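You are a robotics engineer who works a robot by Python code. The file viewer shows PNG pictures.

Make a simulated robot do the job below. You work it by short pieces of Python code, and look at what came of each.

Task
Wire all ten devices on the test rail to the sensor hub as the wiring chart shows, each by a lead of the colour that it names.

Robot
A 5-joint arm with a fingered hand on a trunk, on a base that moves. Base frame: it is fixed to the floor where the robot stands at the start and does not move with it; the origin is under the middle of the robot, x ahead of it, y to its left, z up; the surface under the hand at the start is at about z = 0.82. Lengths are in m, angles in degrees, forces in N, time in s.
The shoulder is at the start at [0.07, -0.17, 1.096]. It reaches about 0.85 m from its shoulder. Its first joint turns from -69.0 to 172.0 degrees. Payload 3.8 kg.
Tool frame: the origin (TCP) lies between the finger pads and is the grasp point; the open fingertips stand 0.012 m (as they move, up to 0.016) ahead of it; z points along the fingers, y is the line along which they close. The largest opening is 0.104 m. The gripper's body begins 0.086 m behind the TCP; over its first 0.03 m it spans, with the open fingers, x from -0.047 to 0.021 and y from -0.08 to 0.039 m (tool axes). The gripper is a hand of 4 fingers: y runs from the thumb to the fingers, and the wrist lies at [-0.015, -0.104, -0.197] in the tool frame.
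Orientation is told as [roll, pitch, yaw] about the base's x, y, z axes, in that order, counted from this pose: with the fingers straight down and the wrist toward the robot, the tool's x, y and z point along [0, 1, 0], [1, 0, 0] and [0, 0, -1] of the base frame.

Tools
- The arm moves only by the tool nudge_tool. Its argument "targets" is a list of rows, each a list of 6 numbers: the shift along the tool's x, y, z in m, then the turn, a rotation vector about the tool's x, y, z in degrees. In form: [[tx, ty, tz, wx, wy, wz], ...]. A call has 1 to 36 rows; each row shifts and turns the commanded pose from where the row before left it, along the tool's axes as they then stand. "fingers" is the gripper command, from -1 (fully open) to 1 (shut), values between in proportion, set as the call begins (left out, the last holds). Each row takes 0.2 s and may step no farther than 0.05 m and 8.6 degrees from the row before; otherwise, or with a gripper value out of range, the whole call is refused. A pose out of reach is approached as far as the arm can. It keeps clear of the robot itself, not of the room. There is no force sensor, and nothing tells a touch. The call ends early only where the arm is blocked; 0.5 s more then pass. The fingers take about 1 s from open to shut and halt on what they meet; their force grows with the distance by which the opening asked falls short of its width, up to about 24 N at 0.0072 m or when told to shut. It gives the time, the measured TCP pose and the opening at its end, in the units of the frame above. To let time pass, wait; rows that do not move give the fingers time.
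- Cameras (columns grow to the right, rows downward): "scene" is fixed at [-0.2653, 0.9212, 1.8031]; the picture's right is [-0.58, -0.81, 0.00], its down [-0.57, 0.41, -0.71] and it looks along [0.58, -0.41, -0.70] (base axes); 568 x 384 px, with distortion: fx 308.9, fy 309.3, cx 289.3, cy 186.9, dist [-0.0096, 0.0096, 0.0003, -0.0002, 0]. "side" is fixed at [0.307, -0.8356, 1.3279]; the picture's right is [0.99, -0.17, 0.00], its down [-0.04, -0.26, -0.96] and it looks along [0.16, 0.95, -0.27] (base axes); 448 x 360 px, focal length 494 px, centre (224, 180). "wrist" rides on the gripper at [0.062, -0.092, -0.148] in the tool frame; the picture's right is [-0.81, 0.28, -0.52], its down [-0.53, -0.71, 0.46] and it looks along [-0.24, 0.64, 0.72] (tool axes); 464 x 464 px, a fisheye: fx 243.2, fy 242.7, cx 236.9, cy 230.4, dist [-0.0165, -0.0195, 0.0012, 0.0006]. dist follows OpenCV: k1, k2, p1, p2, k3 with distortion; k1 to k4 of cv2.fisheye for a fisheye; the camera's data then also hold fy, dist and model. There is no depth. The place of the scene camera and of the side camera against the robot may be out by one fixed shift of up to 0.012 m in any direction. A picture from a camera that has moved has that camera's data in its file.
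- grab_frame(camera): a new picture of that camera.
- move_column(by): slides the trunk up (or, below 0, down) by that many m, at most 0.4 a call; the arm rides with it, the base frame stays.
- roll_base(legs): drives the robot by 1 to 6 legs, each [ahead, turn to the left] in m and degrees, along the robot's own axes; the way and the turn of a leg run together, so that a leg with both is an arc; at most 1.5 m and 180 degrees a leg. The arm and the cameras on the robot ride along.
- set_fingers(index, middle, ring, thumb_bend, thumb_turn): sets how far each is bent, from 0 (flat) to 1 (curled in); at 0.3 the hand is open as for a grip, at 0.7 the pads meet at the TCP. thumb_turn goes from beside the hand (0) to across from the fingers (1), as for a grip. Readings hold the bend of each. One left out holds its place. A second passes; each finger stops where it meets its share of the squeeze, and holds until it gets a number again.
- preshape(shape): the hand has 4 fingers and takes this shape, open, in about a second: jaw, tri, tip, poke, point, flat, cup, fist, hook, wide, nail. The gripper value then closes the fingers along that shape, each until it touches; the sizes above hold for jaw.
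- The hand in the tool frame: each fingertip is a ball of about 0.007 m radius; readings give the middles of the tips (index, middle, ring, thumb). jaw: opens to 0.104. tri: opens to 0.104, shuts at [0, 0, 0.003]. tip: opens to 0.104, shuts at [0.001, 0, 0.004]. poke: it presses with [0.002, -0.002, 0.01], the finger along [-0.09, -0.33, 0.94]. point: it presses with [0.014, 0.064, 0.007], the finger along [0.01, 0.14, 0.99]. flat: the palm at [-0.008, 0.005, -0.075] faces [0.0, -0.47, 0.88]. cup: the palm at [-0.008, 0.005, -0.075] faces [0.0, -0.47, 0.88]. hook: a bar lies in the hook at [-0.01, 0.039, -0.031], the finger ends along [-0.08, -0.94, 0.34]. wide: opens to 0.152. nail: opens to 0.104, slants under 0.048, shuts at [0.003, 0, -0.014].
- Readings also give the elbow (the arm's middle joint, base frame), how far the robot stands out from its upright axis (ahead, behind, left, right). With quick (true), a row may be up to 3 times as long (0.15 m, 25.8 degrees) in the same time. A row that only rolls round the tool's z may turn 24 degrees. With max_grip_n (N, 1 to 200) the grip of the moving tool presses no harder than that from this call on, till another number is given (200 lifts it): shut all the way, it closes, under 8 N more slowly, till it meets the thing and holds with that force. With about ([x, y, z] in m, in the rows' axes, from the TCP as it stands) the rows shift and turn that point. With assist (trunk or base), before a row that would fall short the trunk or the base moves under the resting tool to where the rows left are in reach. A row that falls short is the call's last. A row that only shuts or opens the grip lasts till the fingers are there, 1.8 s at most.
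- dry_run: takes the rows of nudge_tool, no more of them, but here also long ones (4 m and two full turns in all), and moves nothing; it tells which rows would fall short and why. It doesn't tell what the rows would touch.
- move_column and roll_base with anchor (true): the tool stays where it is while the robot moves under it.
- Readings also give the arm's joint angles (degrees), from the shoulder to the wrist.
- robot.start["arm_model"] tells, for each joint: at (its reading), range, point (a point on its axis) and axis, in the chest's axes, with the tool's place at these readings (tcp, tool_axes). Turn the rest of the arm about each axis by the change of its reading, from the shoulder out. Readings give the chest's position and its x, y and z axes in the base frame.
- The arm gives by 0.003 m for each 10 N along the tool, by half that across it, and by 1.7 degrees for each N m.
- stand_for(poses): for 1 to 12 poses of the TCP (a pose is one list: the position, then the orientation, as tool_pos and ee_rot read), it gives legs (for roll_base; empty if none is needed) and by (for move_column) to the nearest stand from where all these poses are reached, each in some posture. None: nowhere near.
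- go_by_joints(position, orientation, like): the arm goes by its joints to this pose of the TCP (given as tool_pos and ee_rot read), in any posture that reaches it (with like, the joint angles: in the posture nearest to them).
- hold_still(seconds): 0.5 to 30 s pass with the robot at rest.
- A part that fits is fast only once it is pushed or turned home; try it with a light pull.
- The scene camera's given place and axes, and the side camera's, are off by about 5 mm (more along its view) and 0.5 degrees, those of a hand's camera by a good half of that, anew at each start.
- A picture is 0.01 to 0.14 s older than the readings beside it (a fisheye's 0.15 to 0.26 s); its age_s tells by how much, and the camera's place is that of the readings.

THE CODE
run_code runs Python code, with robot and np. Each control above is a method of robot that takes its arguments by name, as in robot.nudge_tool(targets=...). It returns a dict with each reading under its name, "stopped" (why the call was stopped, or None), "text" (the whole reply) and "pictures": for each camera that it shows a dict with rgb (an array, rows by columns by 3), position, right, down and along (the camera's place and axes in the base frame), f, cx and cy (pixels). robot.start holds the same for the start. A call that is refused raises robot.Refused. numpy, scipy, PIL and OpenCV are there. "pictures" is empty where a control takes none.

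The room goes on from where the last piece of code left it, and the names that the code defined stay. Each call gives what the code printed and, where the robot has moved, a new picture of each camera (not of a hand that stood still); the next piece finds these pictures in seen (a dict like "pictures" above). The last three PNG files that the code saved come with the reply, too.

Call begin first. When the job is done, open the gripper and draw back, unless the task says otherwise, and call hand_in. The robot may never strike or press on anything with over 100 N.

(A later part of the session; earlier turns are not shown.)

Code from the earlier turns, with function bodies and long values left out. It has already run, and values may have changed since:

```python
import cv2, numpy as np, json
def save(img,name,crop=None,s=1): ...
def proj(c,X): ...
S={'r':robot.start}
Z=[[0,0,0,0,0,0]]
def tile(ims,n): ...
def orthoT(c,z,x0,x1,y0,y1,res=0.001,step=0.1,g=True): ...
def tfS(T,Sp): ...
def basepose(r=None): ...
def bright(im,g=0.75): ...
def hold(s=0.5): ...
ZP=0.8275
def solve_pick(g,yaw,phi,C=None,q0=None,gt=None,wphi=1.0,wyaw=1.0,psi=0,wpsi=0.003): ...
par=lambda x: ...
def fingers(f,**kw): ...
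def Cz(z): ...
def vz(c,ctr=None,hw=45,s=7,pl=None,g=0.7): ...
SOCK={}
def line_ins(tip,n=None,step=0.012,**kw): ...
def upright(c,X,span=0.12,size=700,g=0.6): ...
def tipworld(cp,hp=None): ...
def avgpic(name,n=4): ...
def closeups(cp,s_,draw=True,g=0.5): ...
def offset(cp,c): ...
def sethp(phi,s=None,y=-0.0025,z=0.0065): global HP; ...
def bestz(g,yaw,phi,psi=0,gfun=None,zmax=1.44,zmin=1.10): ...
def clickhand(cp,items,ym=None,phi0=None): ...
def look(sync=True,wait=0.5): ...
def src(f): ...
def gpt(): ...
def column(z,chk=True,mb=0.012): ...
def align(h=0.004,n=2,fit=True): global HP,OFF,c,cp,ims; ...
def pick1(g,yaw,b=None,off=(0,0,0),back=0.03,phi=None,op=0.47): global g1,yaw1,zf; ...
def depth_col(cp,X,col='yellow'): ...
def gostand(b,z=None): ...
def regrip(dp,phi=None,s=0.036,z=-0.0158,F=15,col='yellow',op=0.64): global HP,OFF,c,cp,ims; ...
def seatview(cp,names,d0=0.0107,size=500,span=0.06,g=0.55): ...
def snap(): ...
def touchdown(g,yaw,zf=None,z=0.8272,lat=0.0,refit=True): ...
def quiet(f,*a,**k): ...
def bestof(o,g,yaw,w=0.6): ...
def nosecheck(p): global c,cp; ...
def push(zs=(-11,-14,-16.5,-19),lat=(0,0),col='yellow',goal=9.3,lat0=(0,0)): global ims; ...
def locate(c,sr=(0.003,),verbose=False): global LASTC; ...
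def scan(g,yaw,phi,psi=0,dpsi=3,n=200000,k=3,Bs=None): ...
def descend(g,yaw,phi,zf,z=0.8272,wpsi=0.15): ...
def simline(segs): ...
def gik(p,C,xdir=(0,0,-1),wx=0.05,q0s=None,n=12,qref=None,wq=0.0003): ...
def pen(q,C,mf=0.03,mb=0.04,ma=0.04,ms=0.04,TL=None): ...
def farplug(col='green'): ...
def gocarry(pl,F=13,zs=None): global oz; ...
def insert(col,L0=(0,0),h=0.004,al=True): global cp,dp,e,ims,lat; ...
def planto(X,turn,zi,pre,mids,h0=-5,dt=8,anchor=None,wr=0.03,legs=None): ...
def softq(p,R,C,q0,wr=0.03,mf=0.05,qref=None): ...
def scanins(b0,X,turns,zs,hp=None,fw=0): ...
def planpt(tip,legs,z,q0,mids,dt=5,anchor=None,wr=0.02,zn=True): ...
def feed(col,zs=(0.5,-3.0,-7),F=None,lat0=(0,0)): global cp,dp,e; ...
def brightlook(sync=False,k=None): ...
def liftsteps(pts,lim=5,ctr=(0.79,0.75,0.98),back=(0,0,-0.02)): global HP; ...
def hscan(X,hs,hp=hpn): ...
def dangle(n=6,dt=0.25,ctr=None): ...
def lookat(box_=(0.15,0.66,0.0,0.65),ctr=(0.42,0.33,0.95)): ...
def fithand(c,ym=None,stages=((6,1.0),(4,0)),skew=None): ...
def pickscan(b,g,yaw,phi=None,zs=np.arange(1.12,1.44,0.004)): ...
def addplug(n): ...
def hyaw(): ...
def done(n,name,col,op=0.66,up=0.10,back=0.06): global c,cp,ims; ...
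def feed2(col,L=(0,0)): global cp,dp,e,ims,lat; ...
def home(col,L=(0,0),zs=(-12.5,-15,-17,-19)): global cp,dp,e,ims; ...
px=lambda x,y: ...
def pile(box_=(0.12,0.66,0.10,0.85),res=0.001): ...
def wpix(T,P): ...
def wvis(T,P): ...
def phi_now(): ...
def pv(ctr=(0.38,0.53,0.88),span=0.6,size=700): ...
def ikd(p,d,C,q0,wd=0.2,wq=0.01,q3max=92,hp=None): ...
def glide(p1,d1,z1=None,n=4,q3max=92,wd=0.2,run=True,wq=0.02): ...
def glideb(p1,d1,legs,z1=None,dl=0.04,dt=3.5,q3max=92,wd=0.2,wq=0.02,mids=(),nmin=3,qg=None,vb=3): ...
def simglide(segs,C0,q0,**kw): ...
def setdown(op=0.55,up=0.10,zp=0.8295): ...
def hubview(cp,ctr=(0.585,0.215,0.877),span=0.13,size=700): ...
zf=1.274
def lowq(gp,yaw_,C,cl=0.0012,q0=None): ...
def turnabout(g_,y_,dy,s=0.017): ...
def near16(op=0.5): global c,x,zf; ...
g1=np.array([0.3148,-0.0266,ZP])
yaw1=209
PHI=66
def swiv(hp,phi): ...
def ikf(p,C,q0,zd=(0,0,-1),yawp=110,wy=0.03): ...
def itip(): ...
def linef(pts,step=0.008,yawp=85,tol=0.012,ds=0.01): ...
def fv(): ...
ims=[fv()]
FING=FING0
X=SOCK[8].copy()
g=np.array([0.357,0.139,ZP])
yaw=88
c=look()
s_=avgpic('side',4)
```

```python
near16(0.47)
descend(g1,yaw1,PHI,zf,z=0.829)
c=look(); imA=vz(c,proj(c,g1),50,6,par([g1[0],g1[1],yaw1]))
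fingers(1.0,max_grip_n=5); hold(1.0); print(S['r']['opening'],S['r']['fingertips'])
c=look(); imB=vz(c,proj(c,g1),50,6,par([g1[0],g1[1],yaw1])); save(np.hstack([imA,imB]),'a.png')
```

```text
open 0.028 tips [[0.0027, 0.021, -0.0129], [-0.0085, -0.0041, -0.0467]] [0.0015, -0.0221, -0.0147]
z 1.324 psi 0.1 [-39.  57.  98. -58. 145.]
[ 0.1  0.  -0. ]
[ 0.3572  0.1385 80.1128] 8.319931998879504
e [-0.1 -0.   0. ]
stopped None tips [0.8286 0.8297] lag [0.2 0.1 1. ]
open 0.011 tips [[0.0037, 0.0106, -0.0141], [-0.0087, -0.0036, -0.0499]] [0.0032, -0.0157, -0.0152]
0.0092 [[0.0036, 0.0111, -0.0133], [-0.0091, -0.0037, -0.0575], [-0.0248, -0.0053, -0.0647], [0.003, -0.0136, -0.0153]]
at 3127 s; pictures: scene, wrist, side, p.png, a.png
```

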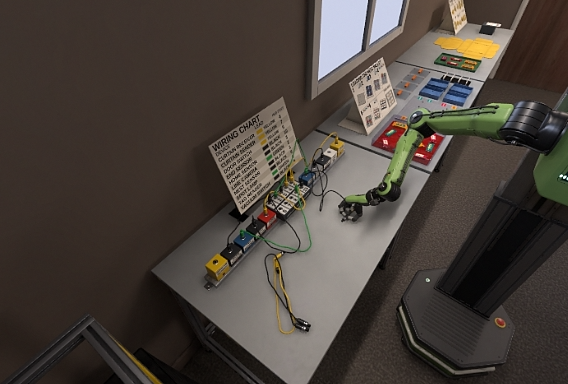

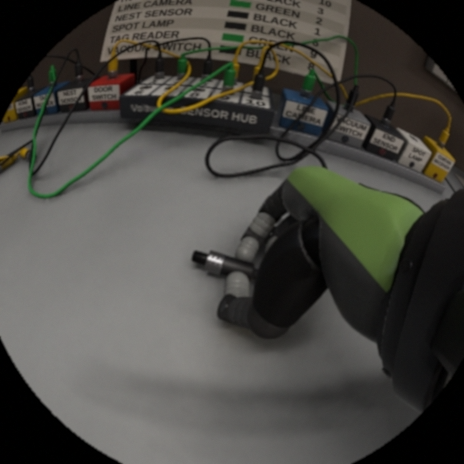

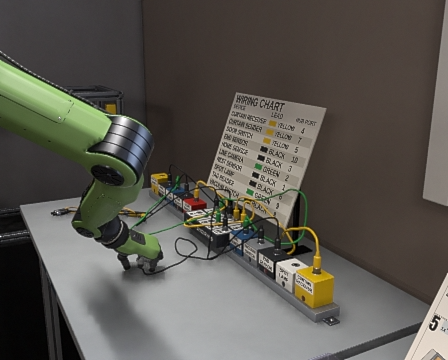

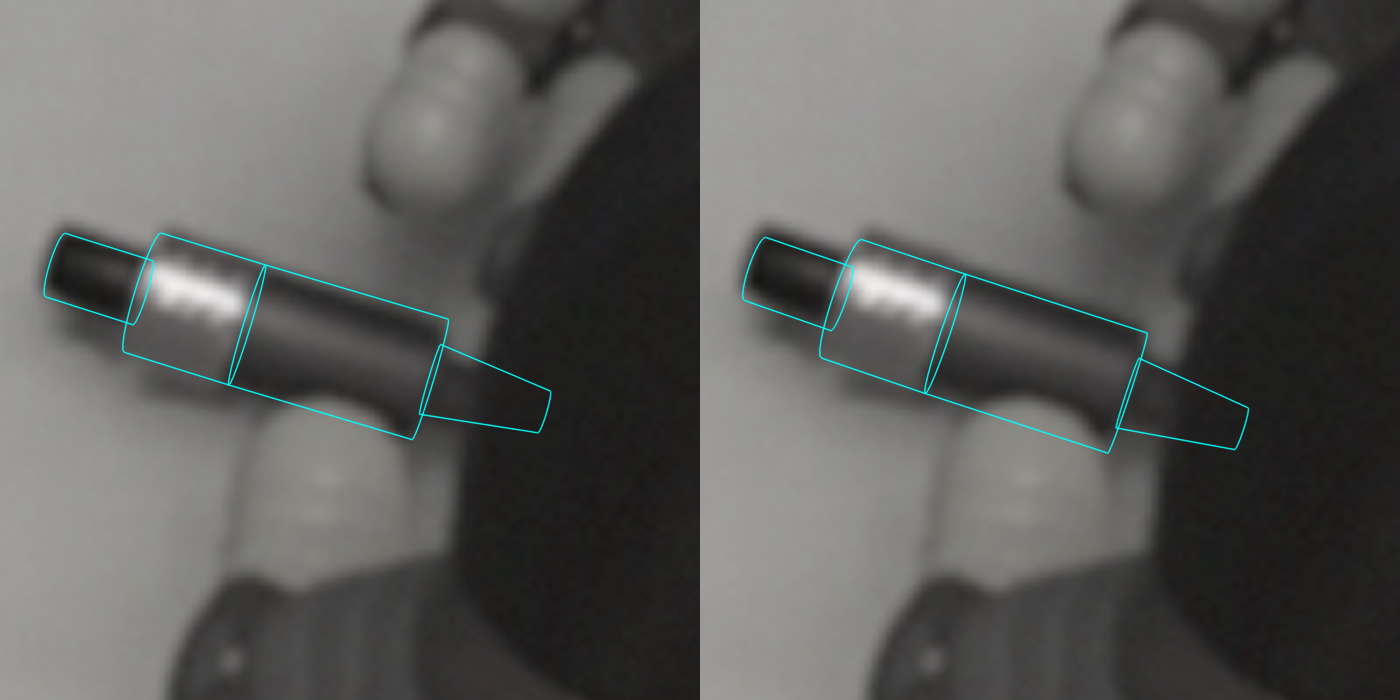

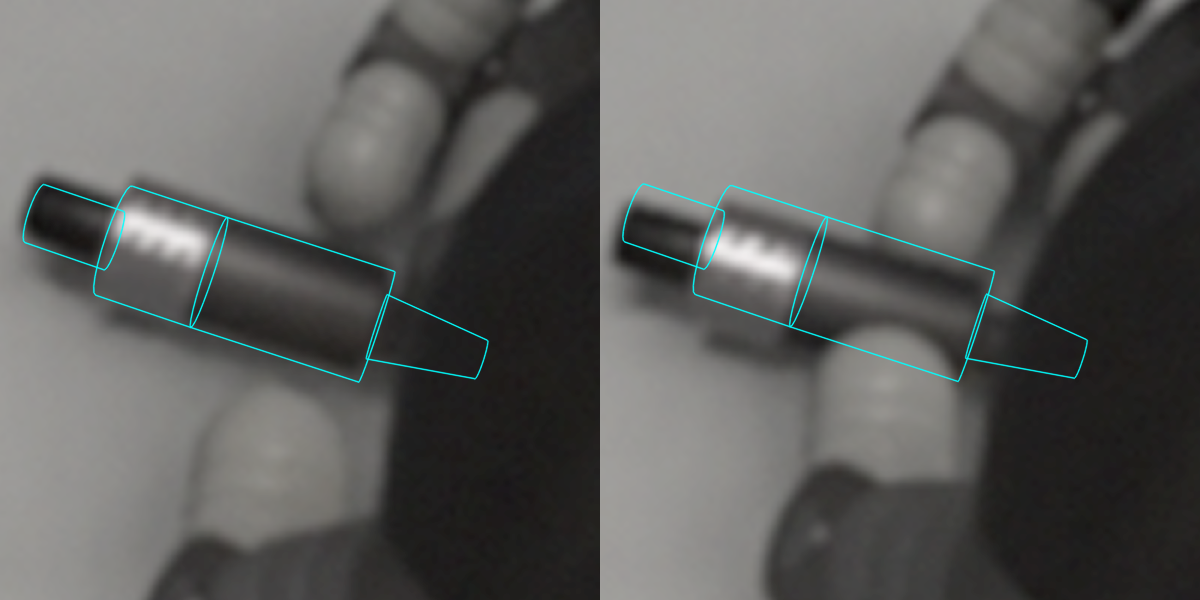

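```python
robot.nudge_tool(targets=Z,fingers=1.0,max_grip_n=9); column(S['C'][2,3]+0.008,False); robot.nudge_tool(targets=Z,fingers=1.0,max_grip_n=13); column(S['C'][2,3]+0.06,False)
sethp(68,0.036,-0.001,-0.014); c=look(); HP,im=fithand(c); save(im,'a.png'); print(S['r']['opening'],S['r']['fingertips'])
scanins(basepose(),X,(-3,0,3,6),np.arange(1.03,1.10,0.01))
```

```text
hand fit tip [ 0.0339 -0.002   0.0008] phi 68.7 skew 0.0 pinch at s=0.0353 y=-0.0020 z=-0.0120 rms 7.4 tips z -0.0135 -0.0154 sep 0.0246
0.0077 [[0.0025, 0.0103, -0.0135], [-0.0095, -0.002, -0.0598], [-0.0254, -0.0042, -0.0653], [0.0027, -0.0143, -0.0154]]
-3 1.03 h -36 dh -1.1 [ 15.  71.  81. -76.  -4.] f 0.0107 plug9 b 0.035 a 0.047
-3 1.04 h -35 dh -1.4 [ 13.  71.  81. -75.  -3.] f 0.0102 plug9 b 0.035 a 0.055
-3 1.05 h -34 dh -1.8 [ 12.  71.  81. -74.  -1.] f 0.0098 plug9 b 0.035 a 0.064
-3 1.06 h -34 dh -2.3 [ 10.  71.  81. -72.   0.] f 0.0096 plug9 b 0.035 a 0.073
-3 1.07 h -33 dh -2.7 [  8.  71.  81. -71.   2.] f 0.0095 plug9 b 0.035 a 0.082
-3 1.08 h -32 dh -3.2 [  6.  72.  81. -69.   4.] f 0.0085 plug9 b 0.035 a 0.091
-3 1.09 h -31 dh -3.8 [  4.  72.  81. -68.   5.] f 0.0081 plug9 b 0.035 a 0.101
-3 1.1 h -29 dh -4.5 [  1.  72.  81. -65.   7.] f 0.0073 plug9 b 0.036 a 0.112
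0 1.03 h -42 dh -0.7 [ 14.  73.  77. -80.   0.] f 0.0136 plug9 b 0.034 a 0.058
0 1.04 h -41 dh -1.0 [ 12.  73.  77. -79.   2.] f 0.0132 plug9 b 0.035 a 0.066
0 1.05 h -41 dh -1.4 [ 10.  73.  77. -78.   3.] f 0.0128 plug9 b 0.035 a 0.074
0 1.06 h -40 dh -1.8 [  9.  73.  77. -77.   4.] f 0.0126 plug9 b 0.035 a 0.082
0 1.07 h -39 dh -2.2 [  7.  73.  77. -76.   6.] f 0.0125 plug9 b 0.034 a 0.090
0 1.08 h -39 dh -2.7 [  5.  73.  77. -75.   7.] f 0.0121 plug9 b 0.035 a 0.098
0 1.09 h -38 dh -3.2 [  3.  73.  77. -73.   9.] f 0.0113 plug9 b 0.035 a 0.107
0 1.1 h -36 dh -3.7 [  1.  73.  77. -72.  10.] f 0.0111 plug9 b 0.035 a 0.112
3 1.03 h -48 dh -0.3 [ 13.  75.  72. -84.   3.] f 0.0168 plug9 b 0.034 a 0.066
3 1.04 h -48 dh -0.7 [ 11.  75.  72. -83.   5.] f 0.0163 plug9 b 0.035 a 0.074
3 1.05 h -47 dh -1.0 [ 10.  75.  72. -82.   6.] f 0.0159 plug9 b 0.035 a 0.081
3 1.06 h -47 dh -1.3 [  8.  74.  72. -81.   7.] f 0.0156 plug9 b 0.035 a 0.088
3 1.07 h -46 dh -1.7 [  7.  74.  72. -80.   9.] f 0.0154 plug9 b 0.035 a 0.096
3 1.08 h -45 dh -2.2 [  5.  74.  72. -79.  10.] f 0.0154 plug9 b 0.034 a 0.103
3 1.09 h -45 dh -2.6 [  4.  73.  72. -78.  11.] f 0.0150 plug9 b 0.035 a 0.111
3 1.1 h -44 dh -3.1 [  2.  73.  72. -77.  13.] f 0.0142 plug9 b 0.035 a 0.112
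6 1.03 h -54 dh -0.1 [ 12.  76.  67. -87.   6.] f 0.0167 plug2 b 0.034 a 0.074
6 1.04 h -54 dh -0.4 [ 11.  76.  67. -86.   7.] f 0.0166 plug2 b 0.034 a 0.080
6 1.05 h -53 dh -0.7 [ 10.  76.  66. -85.   8.] f 0.0165 plug2 b 0.035 a 0.087
6 1.06 h -53 dh -1.0 [  9.  75.  66. -85.   9.] f 0.0166 plug2 b 0.035 a 0.093
6 1.07 h -53 dh -1.4 [  7.  75.  66. -84.  11.] f 0.0169 plug2 b 0.035 a 0.100
6 1.08 h -52 dh -1.8 [  6.  74.  66. -83.  12.] f 0.0174 plug2 b 0.035 a 0.107
6 1.09 h -51 dh -2.2 [  5.  74.  66. -82.  13.] f 0.0173 hub b 0.034 a 0.112
6 1.1 h -50 dh -2.6 [  3.  74.  66. -81.  14.] f 0.0174 hub b 0.035 a 0.112
at 3130 s; pictures: scene, wrist, side, a.png
```

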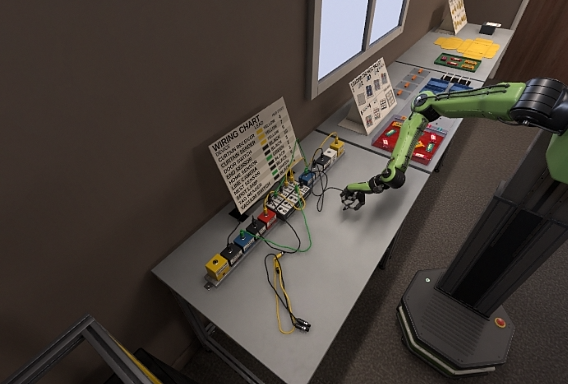

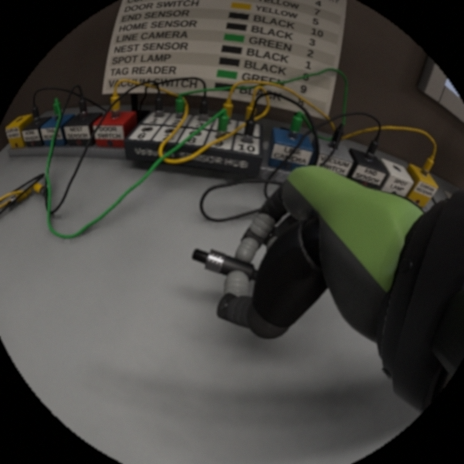

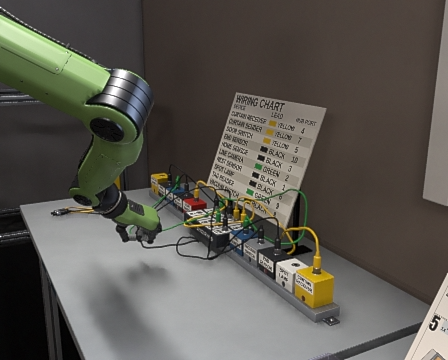

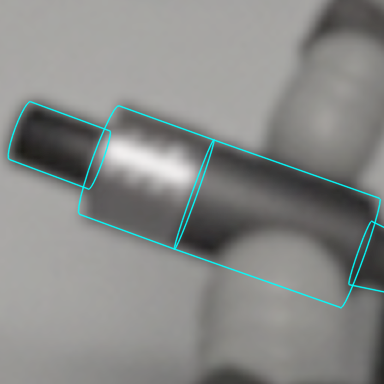

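```python
pl=planto(X,0.01,1.06,(-0.08,0,0.09),[np.array([0.42,0.17,0.97])],h0=-40,dt=3.5,wr=0.02,anchor=SOCK['VAC']+[0,0,0.05])
print(len(pl['plan']),pl['worst']); print(np.round(pl['trace'][::2],3))
for qn,l,z in pl['plan']: print(np.round(qn),np.round(l,3),round(z,3))
```

```text
h [-40.2535] [  8.  73.  77. -77.   5.]
end q [  20.   75.   94. -102.   -5.] [0.508 0.212 0.995]
0 [0 0] z 1.34 [-40.  62. 103. -66. 135.] [0.37 0.15 0.91] [0.37 0.15 0.86] rot 7 d [ 0.1  1.  -0.1] clr 0.049
1 [0 0] z 1.30 [-35.  67. 108. -83. 112.] [0.39 0.16 0.93] [0.39 0.16 0.88] rot 18 d [-0.   0.9 -0.4] clr 0.056
2 [0 0] z 1.25 [-27.  70. 109. -95.  89.] [0.41 0.17 0.95] [0.41 0.17 0.9 ] rot 23 d [ 0.   0.8 -0.7] clr 0.066
3 [0 0] z 1.20 [-23.  76. 109. -97.  64.] [0.44 0.19 0.97] [0.44 0.19 0.92] rot 30 d [ 0.   0.5 -0.9] clr 0.083
4 [0 0] z 1.15 [-14.  78. 105. -98.  42.] [0.47 0.21 0.98] [0.47 0.21 0.94] rot 28 d [ 0.1  0.3 -1. ] clr 0.080
5 [0 0] z 1.11 [ -3.  78. 101. -98.  23.] [0.49 0.22 1.  ] [0.49 0.22 0.95] rot 21 d [ 0.1  0.1 -1. ] clr 0.055
6 [0 0] z 1.06 [  9.  77.  96. -97.   4.] [0.51 0.22 1.01] [0.51 0.22 0.97] rot 12 d [ 0.1 -0.  -1. ] clr 0.035
steps 7 worst 0.035 last 0.034 dq [11. -3. -2. -5. -9.] box [0.36 0.15 0.86] [0.51 0.22 1.01]
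max dist to anchor 0.281
7 0.03527319651671402
[[0.363 0.146 0.897]
 [0.368 0.149 0.865]
 [0.39  0.162 0.929]
 [0.402 0.17  0.915]
 [0.411 0.174 0.904]
 [0.437 0.193 0.969]
 [0.451 0.201 0.952]
 [0.465 0.207 0.936]
 [0.49  0.216 0.999]
 [0.5   0.22  0.982]
 [0.51  0.221 0.965]]
[-40.  62. 103. -66. 135.] [0 0] 1.344
[-35.  67. 108. -83. 112.] [0 0] 1.296
[-27.  70. 109. -95.  89.] [0 0] 1.249
[-23.  76. 109. -97.  64.] [0 0] 1.202
[-14.  78. 105. -98.  42.] [0 0] 1.155
[ -3.  78. 101. -98.  23.] [0 0] 1.107
[  9.  77.  96. -97.   4.] [0 0] 1.06
at 3130 s; pictures: none, as the robot has not moved
```

```python
gocarry(pl)
c=look(); cp=locate(c); s_=avgpic('side',6); vs,ims_=closeups(cp,s_); save(tile(ims_,2),'a.png'); print(S['r']['opening'],S['r']['fingertips'])
```

```text
t 3147.7 stop None tcp [0.5088 0.2192 0.9659] open 0.0077 q [  8.9  77.4  96.4 -97.3   3.9] chest [-0.2206 -0.1006  1.061 ] hd 86.41
hand fit tip [ 0.0335 -0.0014  0.0021] phi 67.2 skew 0.0 pinch at s=0.0353 y=-0.0014 z=-0.0116 rms 9.2 tips z -0.0136 -0.0150 sep 0.0235
z 1.00 h -43 dh 0.5 [ 20.  73.  77. -83.  -5.] f 0.014 plug9 b 0.036 a 0.034 s 0.273 side 0.017
z 1.03 h -43 dh -0.4 [ 15.  73.  76. -81.  -0.] f 0.014 plug9 b 0.037 a 0.056 s 0.272 side 0.016
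z 1.06 h -41 dh -1.5 [ 11.  72.  76. -78.   4.] f 0.013 plug9 b 0.037 a 0.079 s 0.271 side 0.016
z 1.09 h -39 dh -2.8 [  6.  72.  76. -74.   8.] f 0.012 plug9 b 0.037 a 0.103 s 0.270 side 0.015
z 1.12 h -35 dh -4.5 [ -0.  72.  76. -69.  12.] f 0.011 plug9 b 0.037 a 0.117 s 0.270 side 0.014
0.0077 [[0.0029, 0.0104, -0.0136], [-0.0095, -0.002, -0.0598], [-0.0254, -0.0042, -0.0653], [0.0029, -0.0131, -0.015]]
at 3150 s; pictures: scene, wrist, side, h.png, a.png
```

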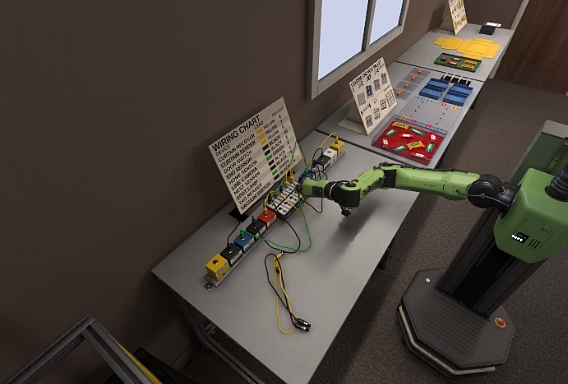

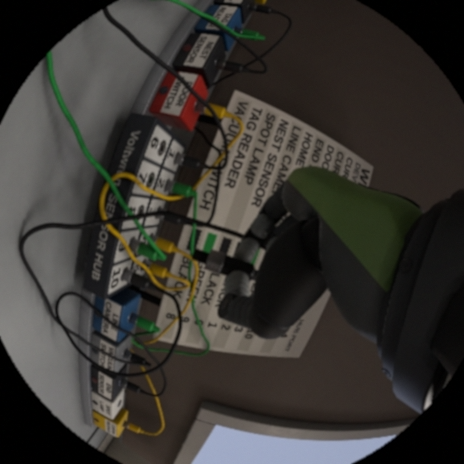

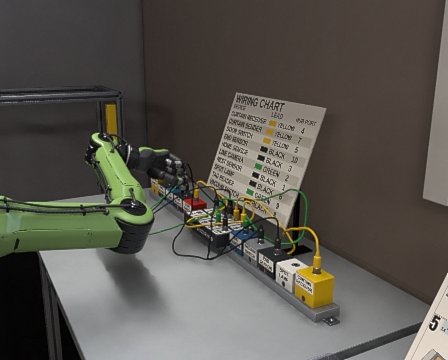

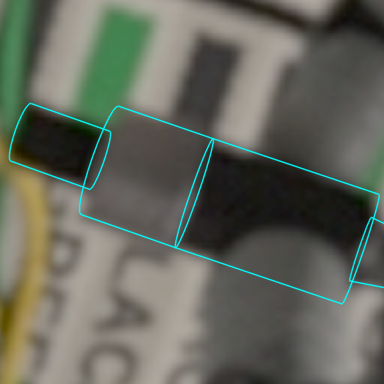

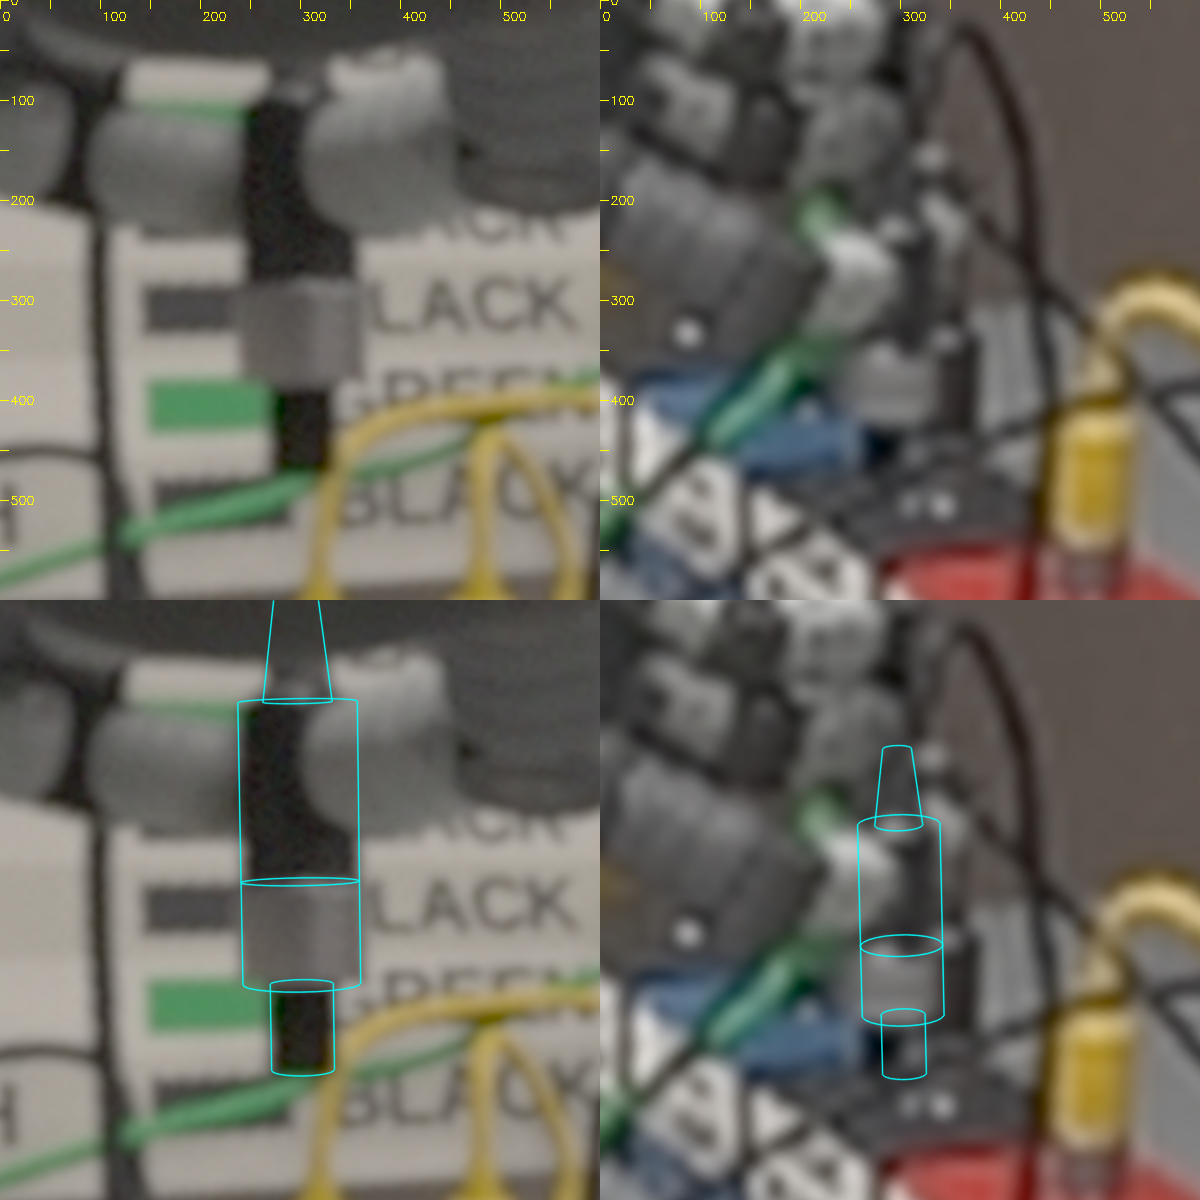

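```python
sc=avgpic('scene',4)
ctr=np.array([0.54,0.18,0.92])
save(np.hstack([upright(cp,ctr,0.30,620,0.5)['rgb'],upright(s_,ctr,0.30,620,0.7)['rgb'],upright(sc,ctr,0.30,620,0.7)['rgb']]),'a.png')
print(tipworld(cp))
```

```text
(array([0.4989, 0.2164, 0.9614]), array([ 0.0157, -0.0193, -0.9997]))
at 3150 s; pictures: a.png
```

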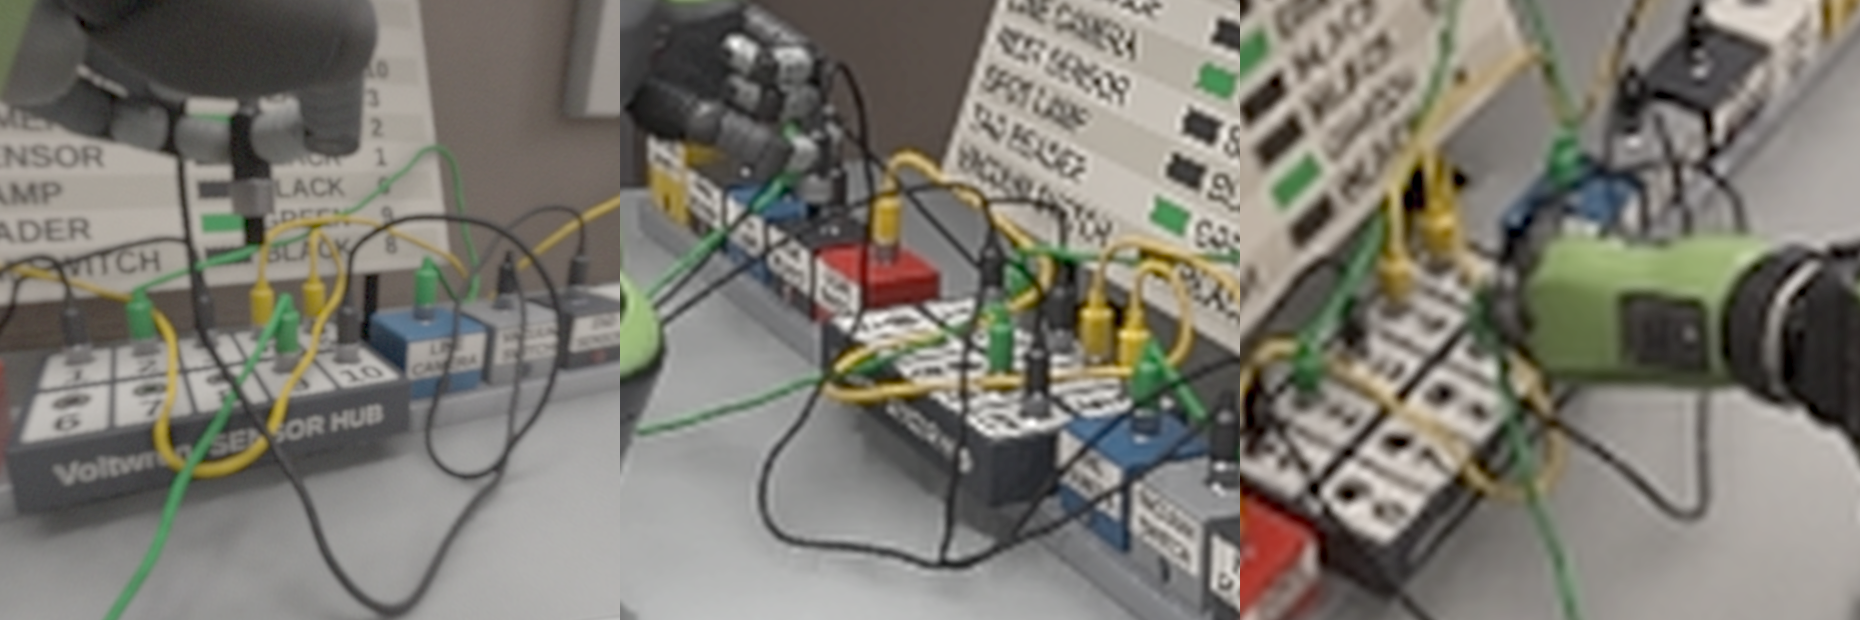

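```python
line_ins(X+[-0.03,0,0.075]); line_ins(X+[0,0,0.05])
c=look(); cp=locate(c); s_=avgpic('side',6); sc=avgpic('scene',4)
ctr=X+[0,0,0.025]
save(np.hstack([upright(cp,ctr,0.17,620,0.5)['rgb'],upright(s_,ctr,0.2,620,0.7)['rgb'],upright(sc,ctr,0.25,620,0.7)['rgb']]),'b.png')
vs,ims_=closeups(cp,s_); save(tile(ims_,2),'a.png')
```

```text
at 3153 s; pictures: scene, wrist, side, b.png, a.png
```

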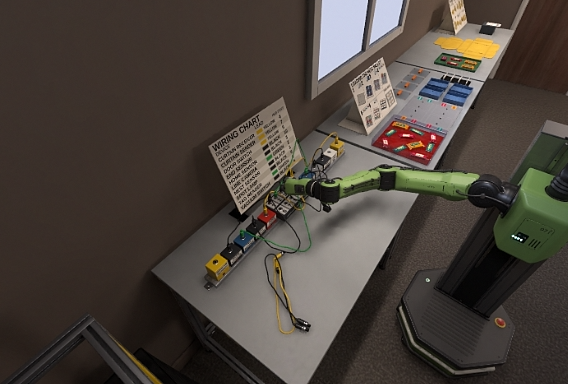

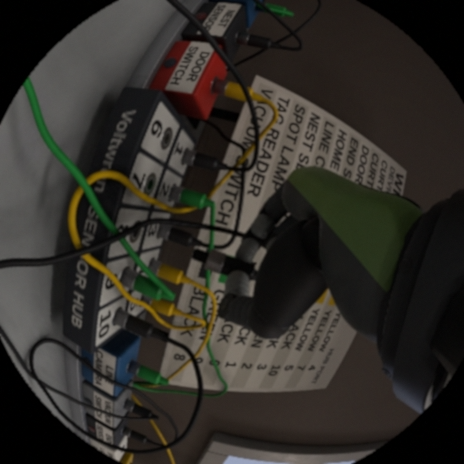

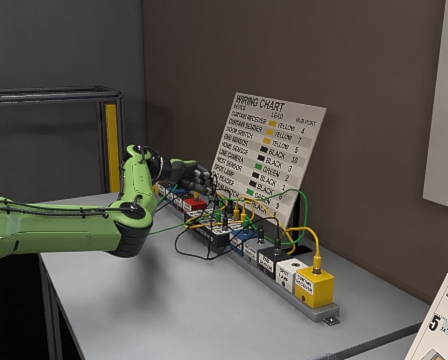

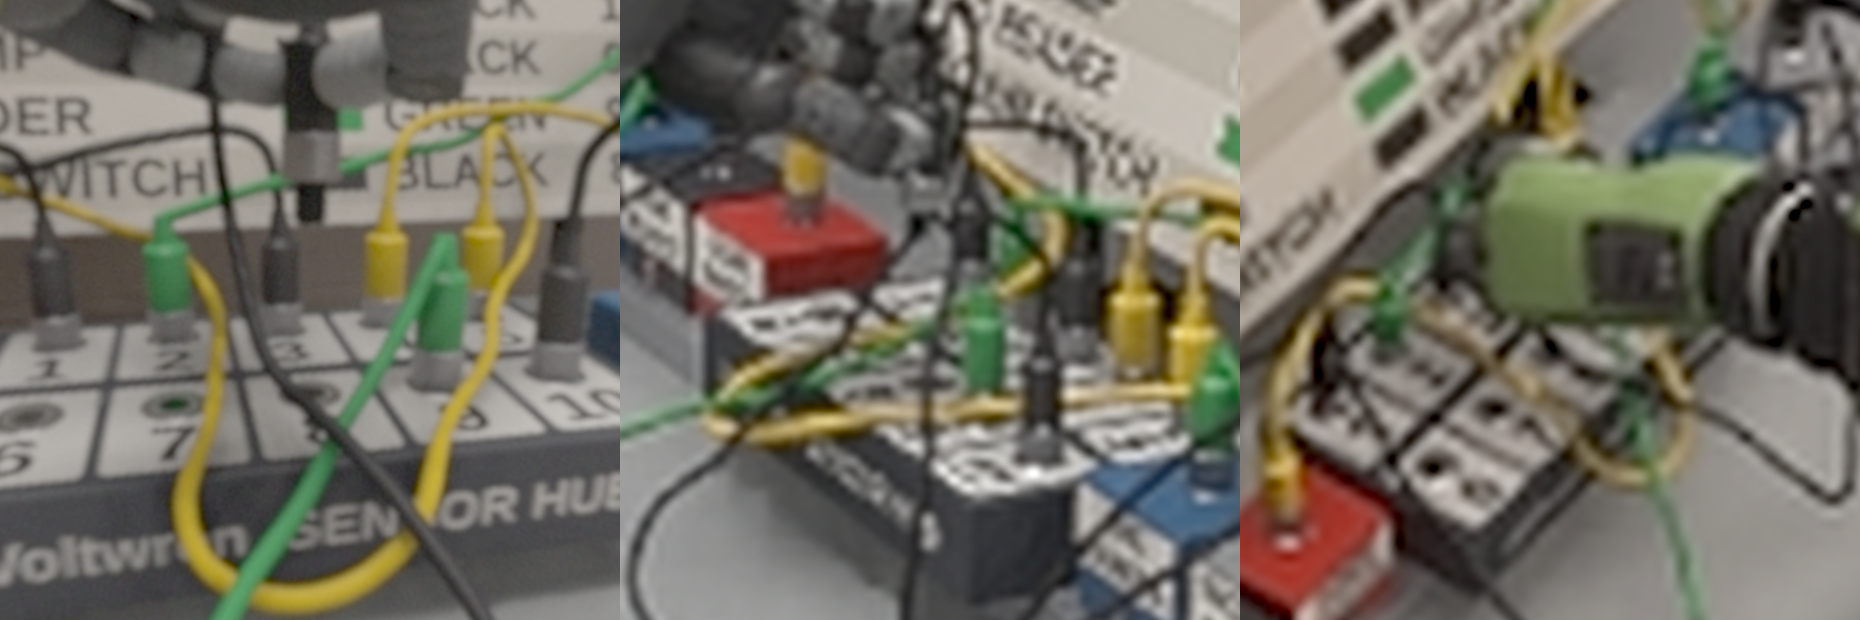

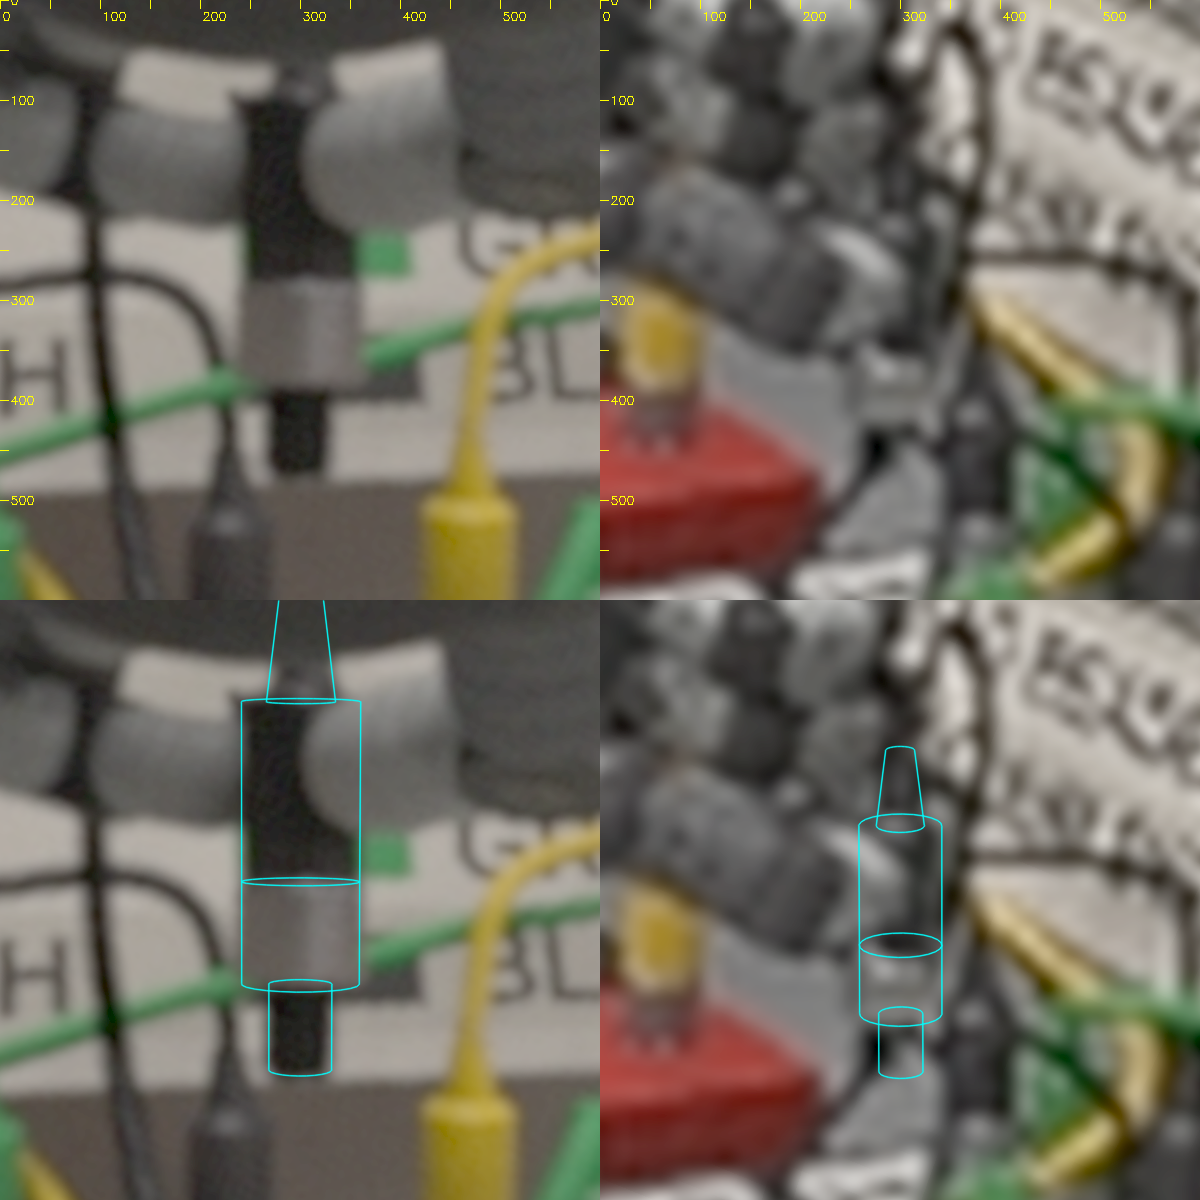

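```python
HP=clickhand(cp,[(vs[0],np.array([298,473]),(298,190),0.0003),(vs[1],np.array([291,474]),(292,240),0.0007)],phi0=67); OFF=offset(cp,c)
line_ins(X+[0,0,0.02]-OFF); c=look(False); cp=locate(c); s_=avgpic('side',6); sc=avgpic('scene',4)
ctr=X+[0,0,0.02]
save(np.hstack([upright(cp,ctr,0.14,620,0.5)['rgb'],upright(s_,ctr,0.16,620,0.7)['rgb'],upright(sc,ctr,0.25,620,0.7)['rgb']]),'b.png')
vs,ims_=closeups(cp,s_); save(tile(ims_,2),'a.png')
```

```text
tip [ 0.0342 -0.002   0.0008] phi 67.5 skew -0.4 pinch at s=0.0359 y=-0.0017 z=-0.0129 res [-0.   0.  -0.2  0.1 -0.1  0.1 -0.5 -0.2  0.   0.4]
at 3154 s; pictures: scene, wrist, side, b.png, a.png
```

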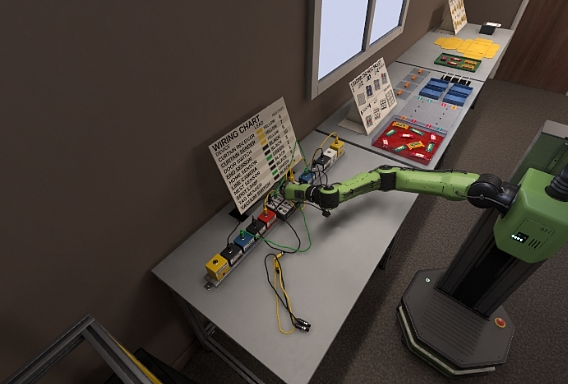

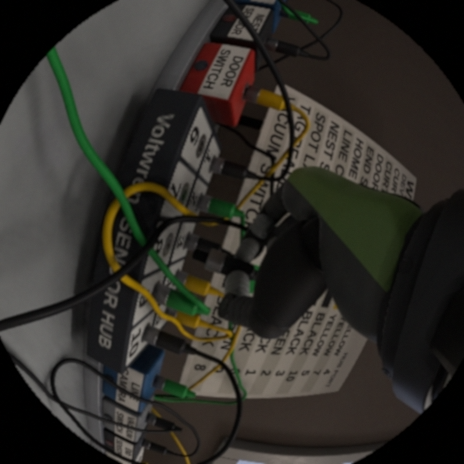

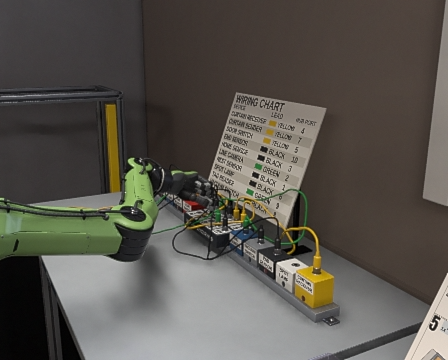

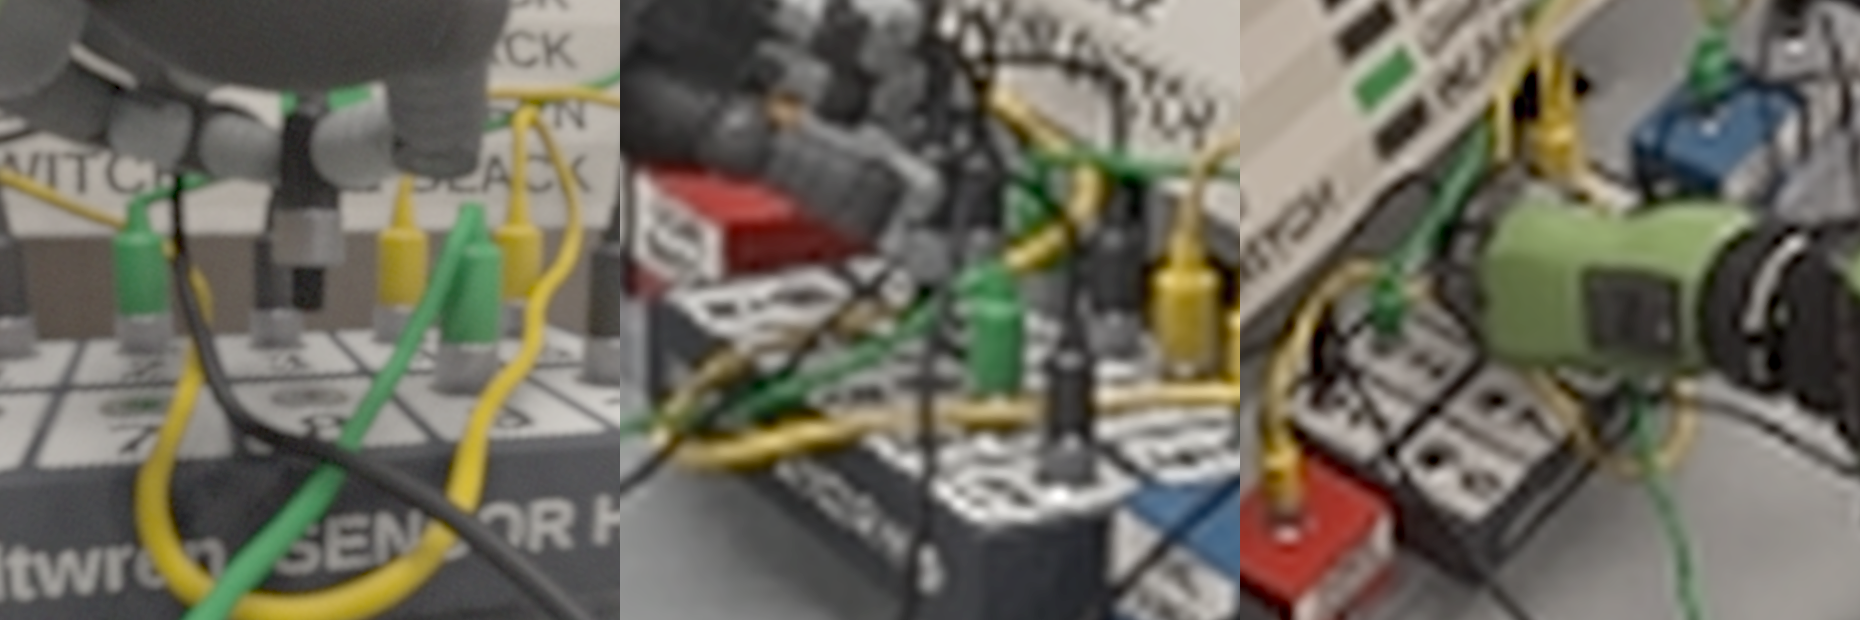

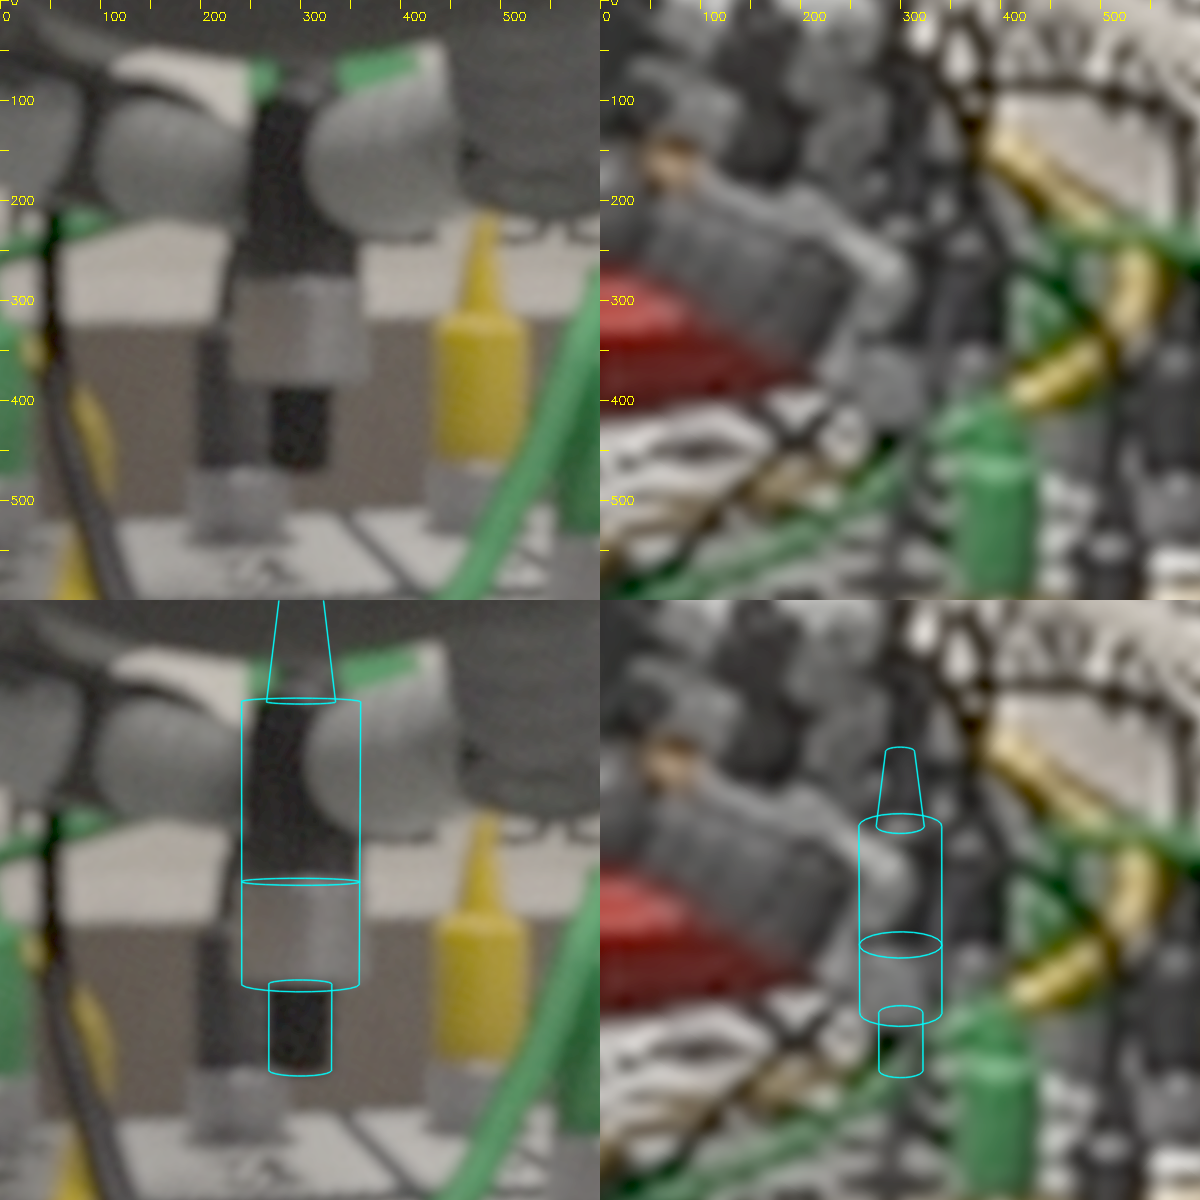

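```python
line_ins(X+[0,0,0.012]-OFF); c=look(False); cp=locate(c); e=align(0.004,3,fit=False); top=np.hstack(ims); im=nosecheck((0,0,1.5)); save(top,'b.png'); save(im,'a.png')
```

```text
tip err [ 0.6 -0.3  3.4] d [ 0.006 -0.003 -1.   ] OFF [ 0.3 -0.2 -0.5]
tip err [-0.5 -0.3  4. ] d [ 0.006 -0.003 -1.   ] OFF [ 0.9 -0.5 -1.1]
tip err [-0.2  0.5  3.9] d [ 0.005 -0.002 -1.   ] OFF [ 0.4 -0.9 -1. ]
hand [ 0.7 -0.3  2.5]
wrist right [-0.17 -0.99]; side right [ 0.89 -0.45];
at 3159 s; pictures: scene, wrist, side, b.png, a.png
```

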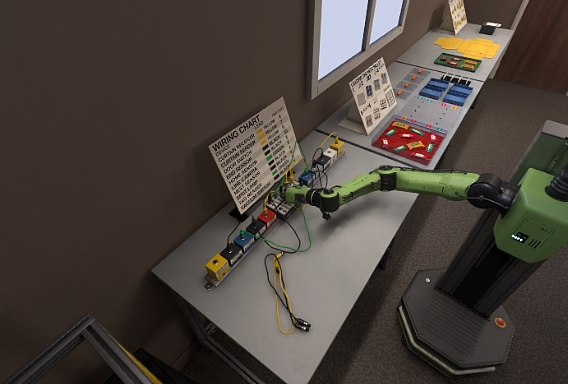

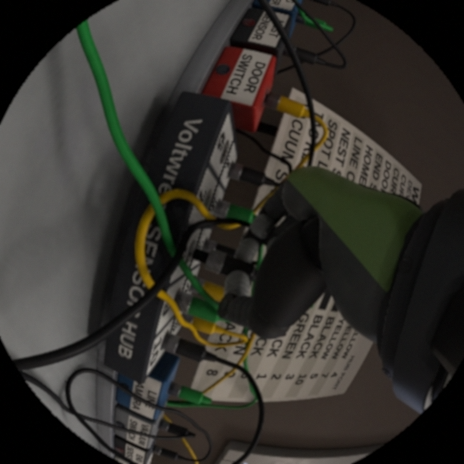

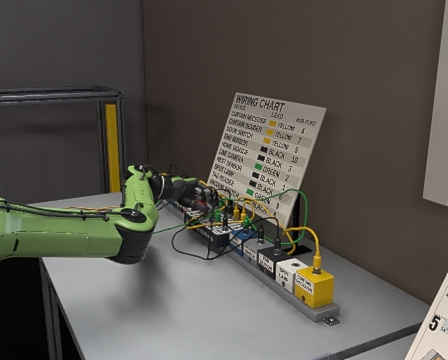

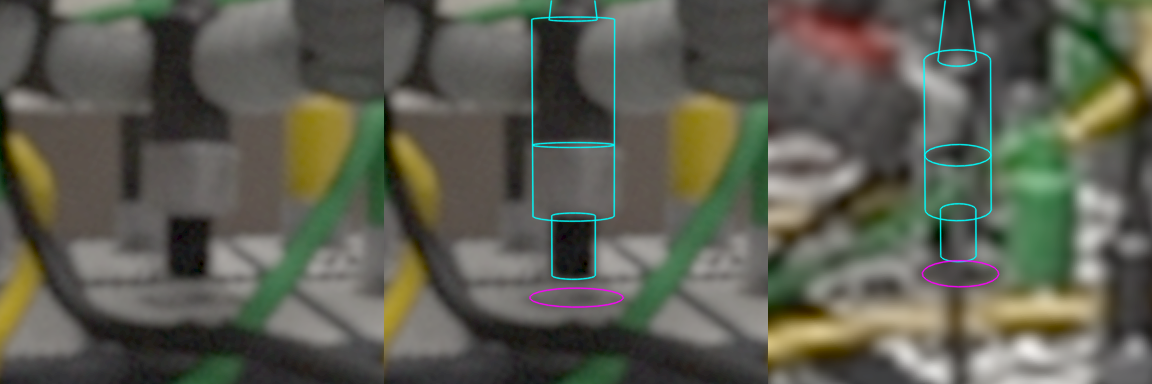

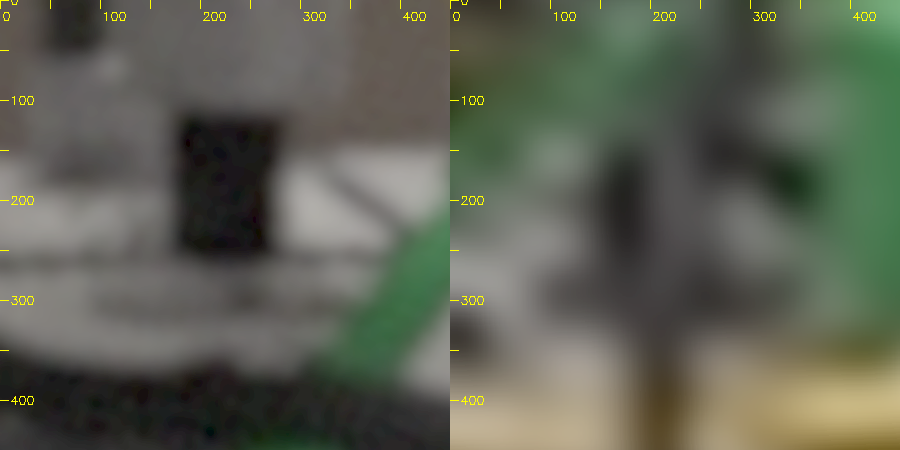

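```python
feed2('black',(0,0))
```

```text
in (np.float64(0.0), np.float64(0.0), 0.5) hand [0.6 0.1 0.8] depth -1.0 open 0.0076 [0.0029, 0.0104, -0.0136] [0.0029, -0.0131, -0.015]
in (np.float64(0.0), np.float64(0.0), -3) hand [ 0.6 -0.2 -1.5] depth 1.2 open 0.0075 [0.0029, 0.0104, -0.0136] [0.0019, -0.013, -0.0156]
in (-0.6, -0.3, -6.5) hand [-0.5  0.5 -3.8] depth 3.5 open 0.0075 [0.0029, 0.0104, -0.0136] [0.0019, -0.013, -0.0156]
in (-0.7, -0.9, -9.5) hand [-0.2 -0.4 -6. ] depth 5.3 open 0.0075 [0.0029, 0.0104, -0.0136] [0.0019, -0.013, -0.0156]
at 3164 s; pictures: scene, wrist, side, a.png
```

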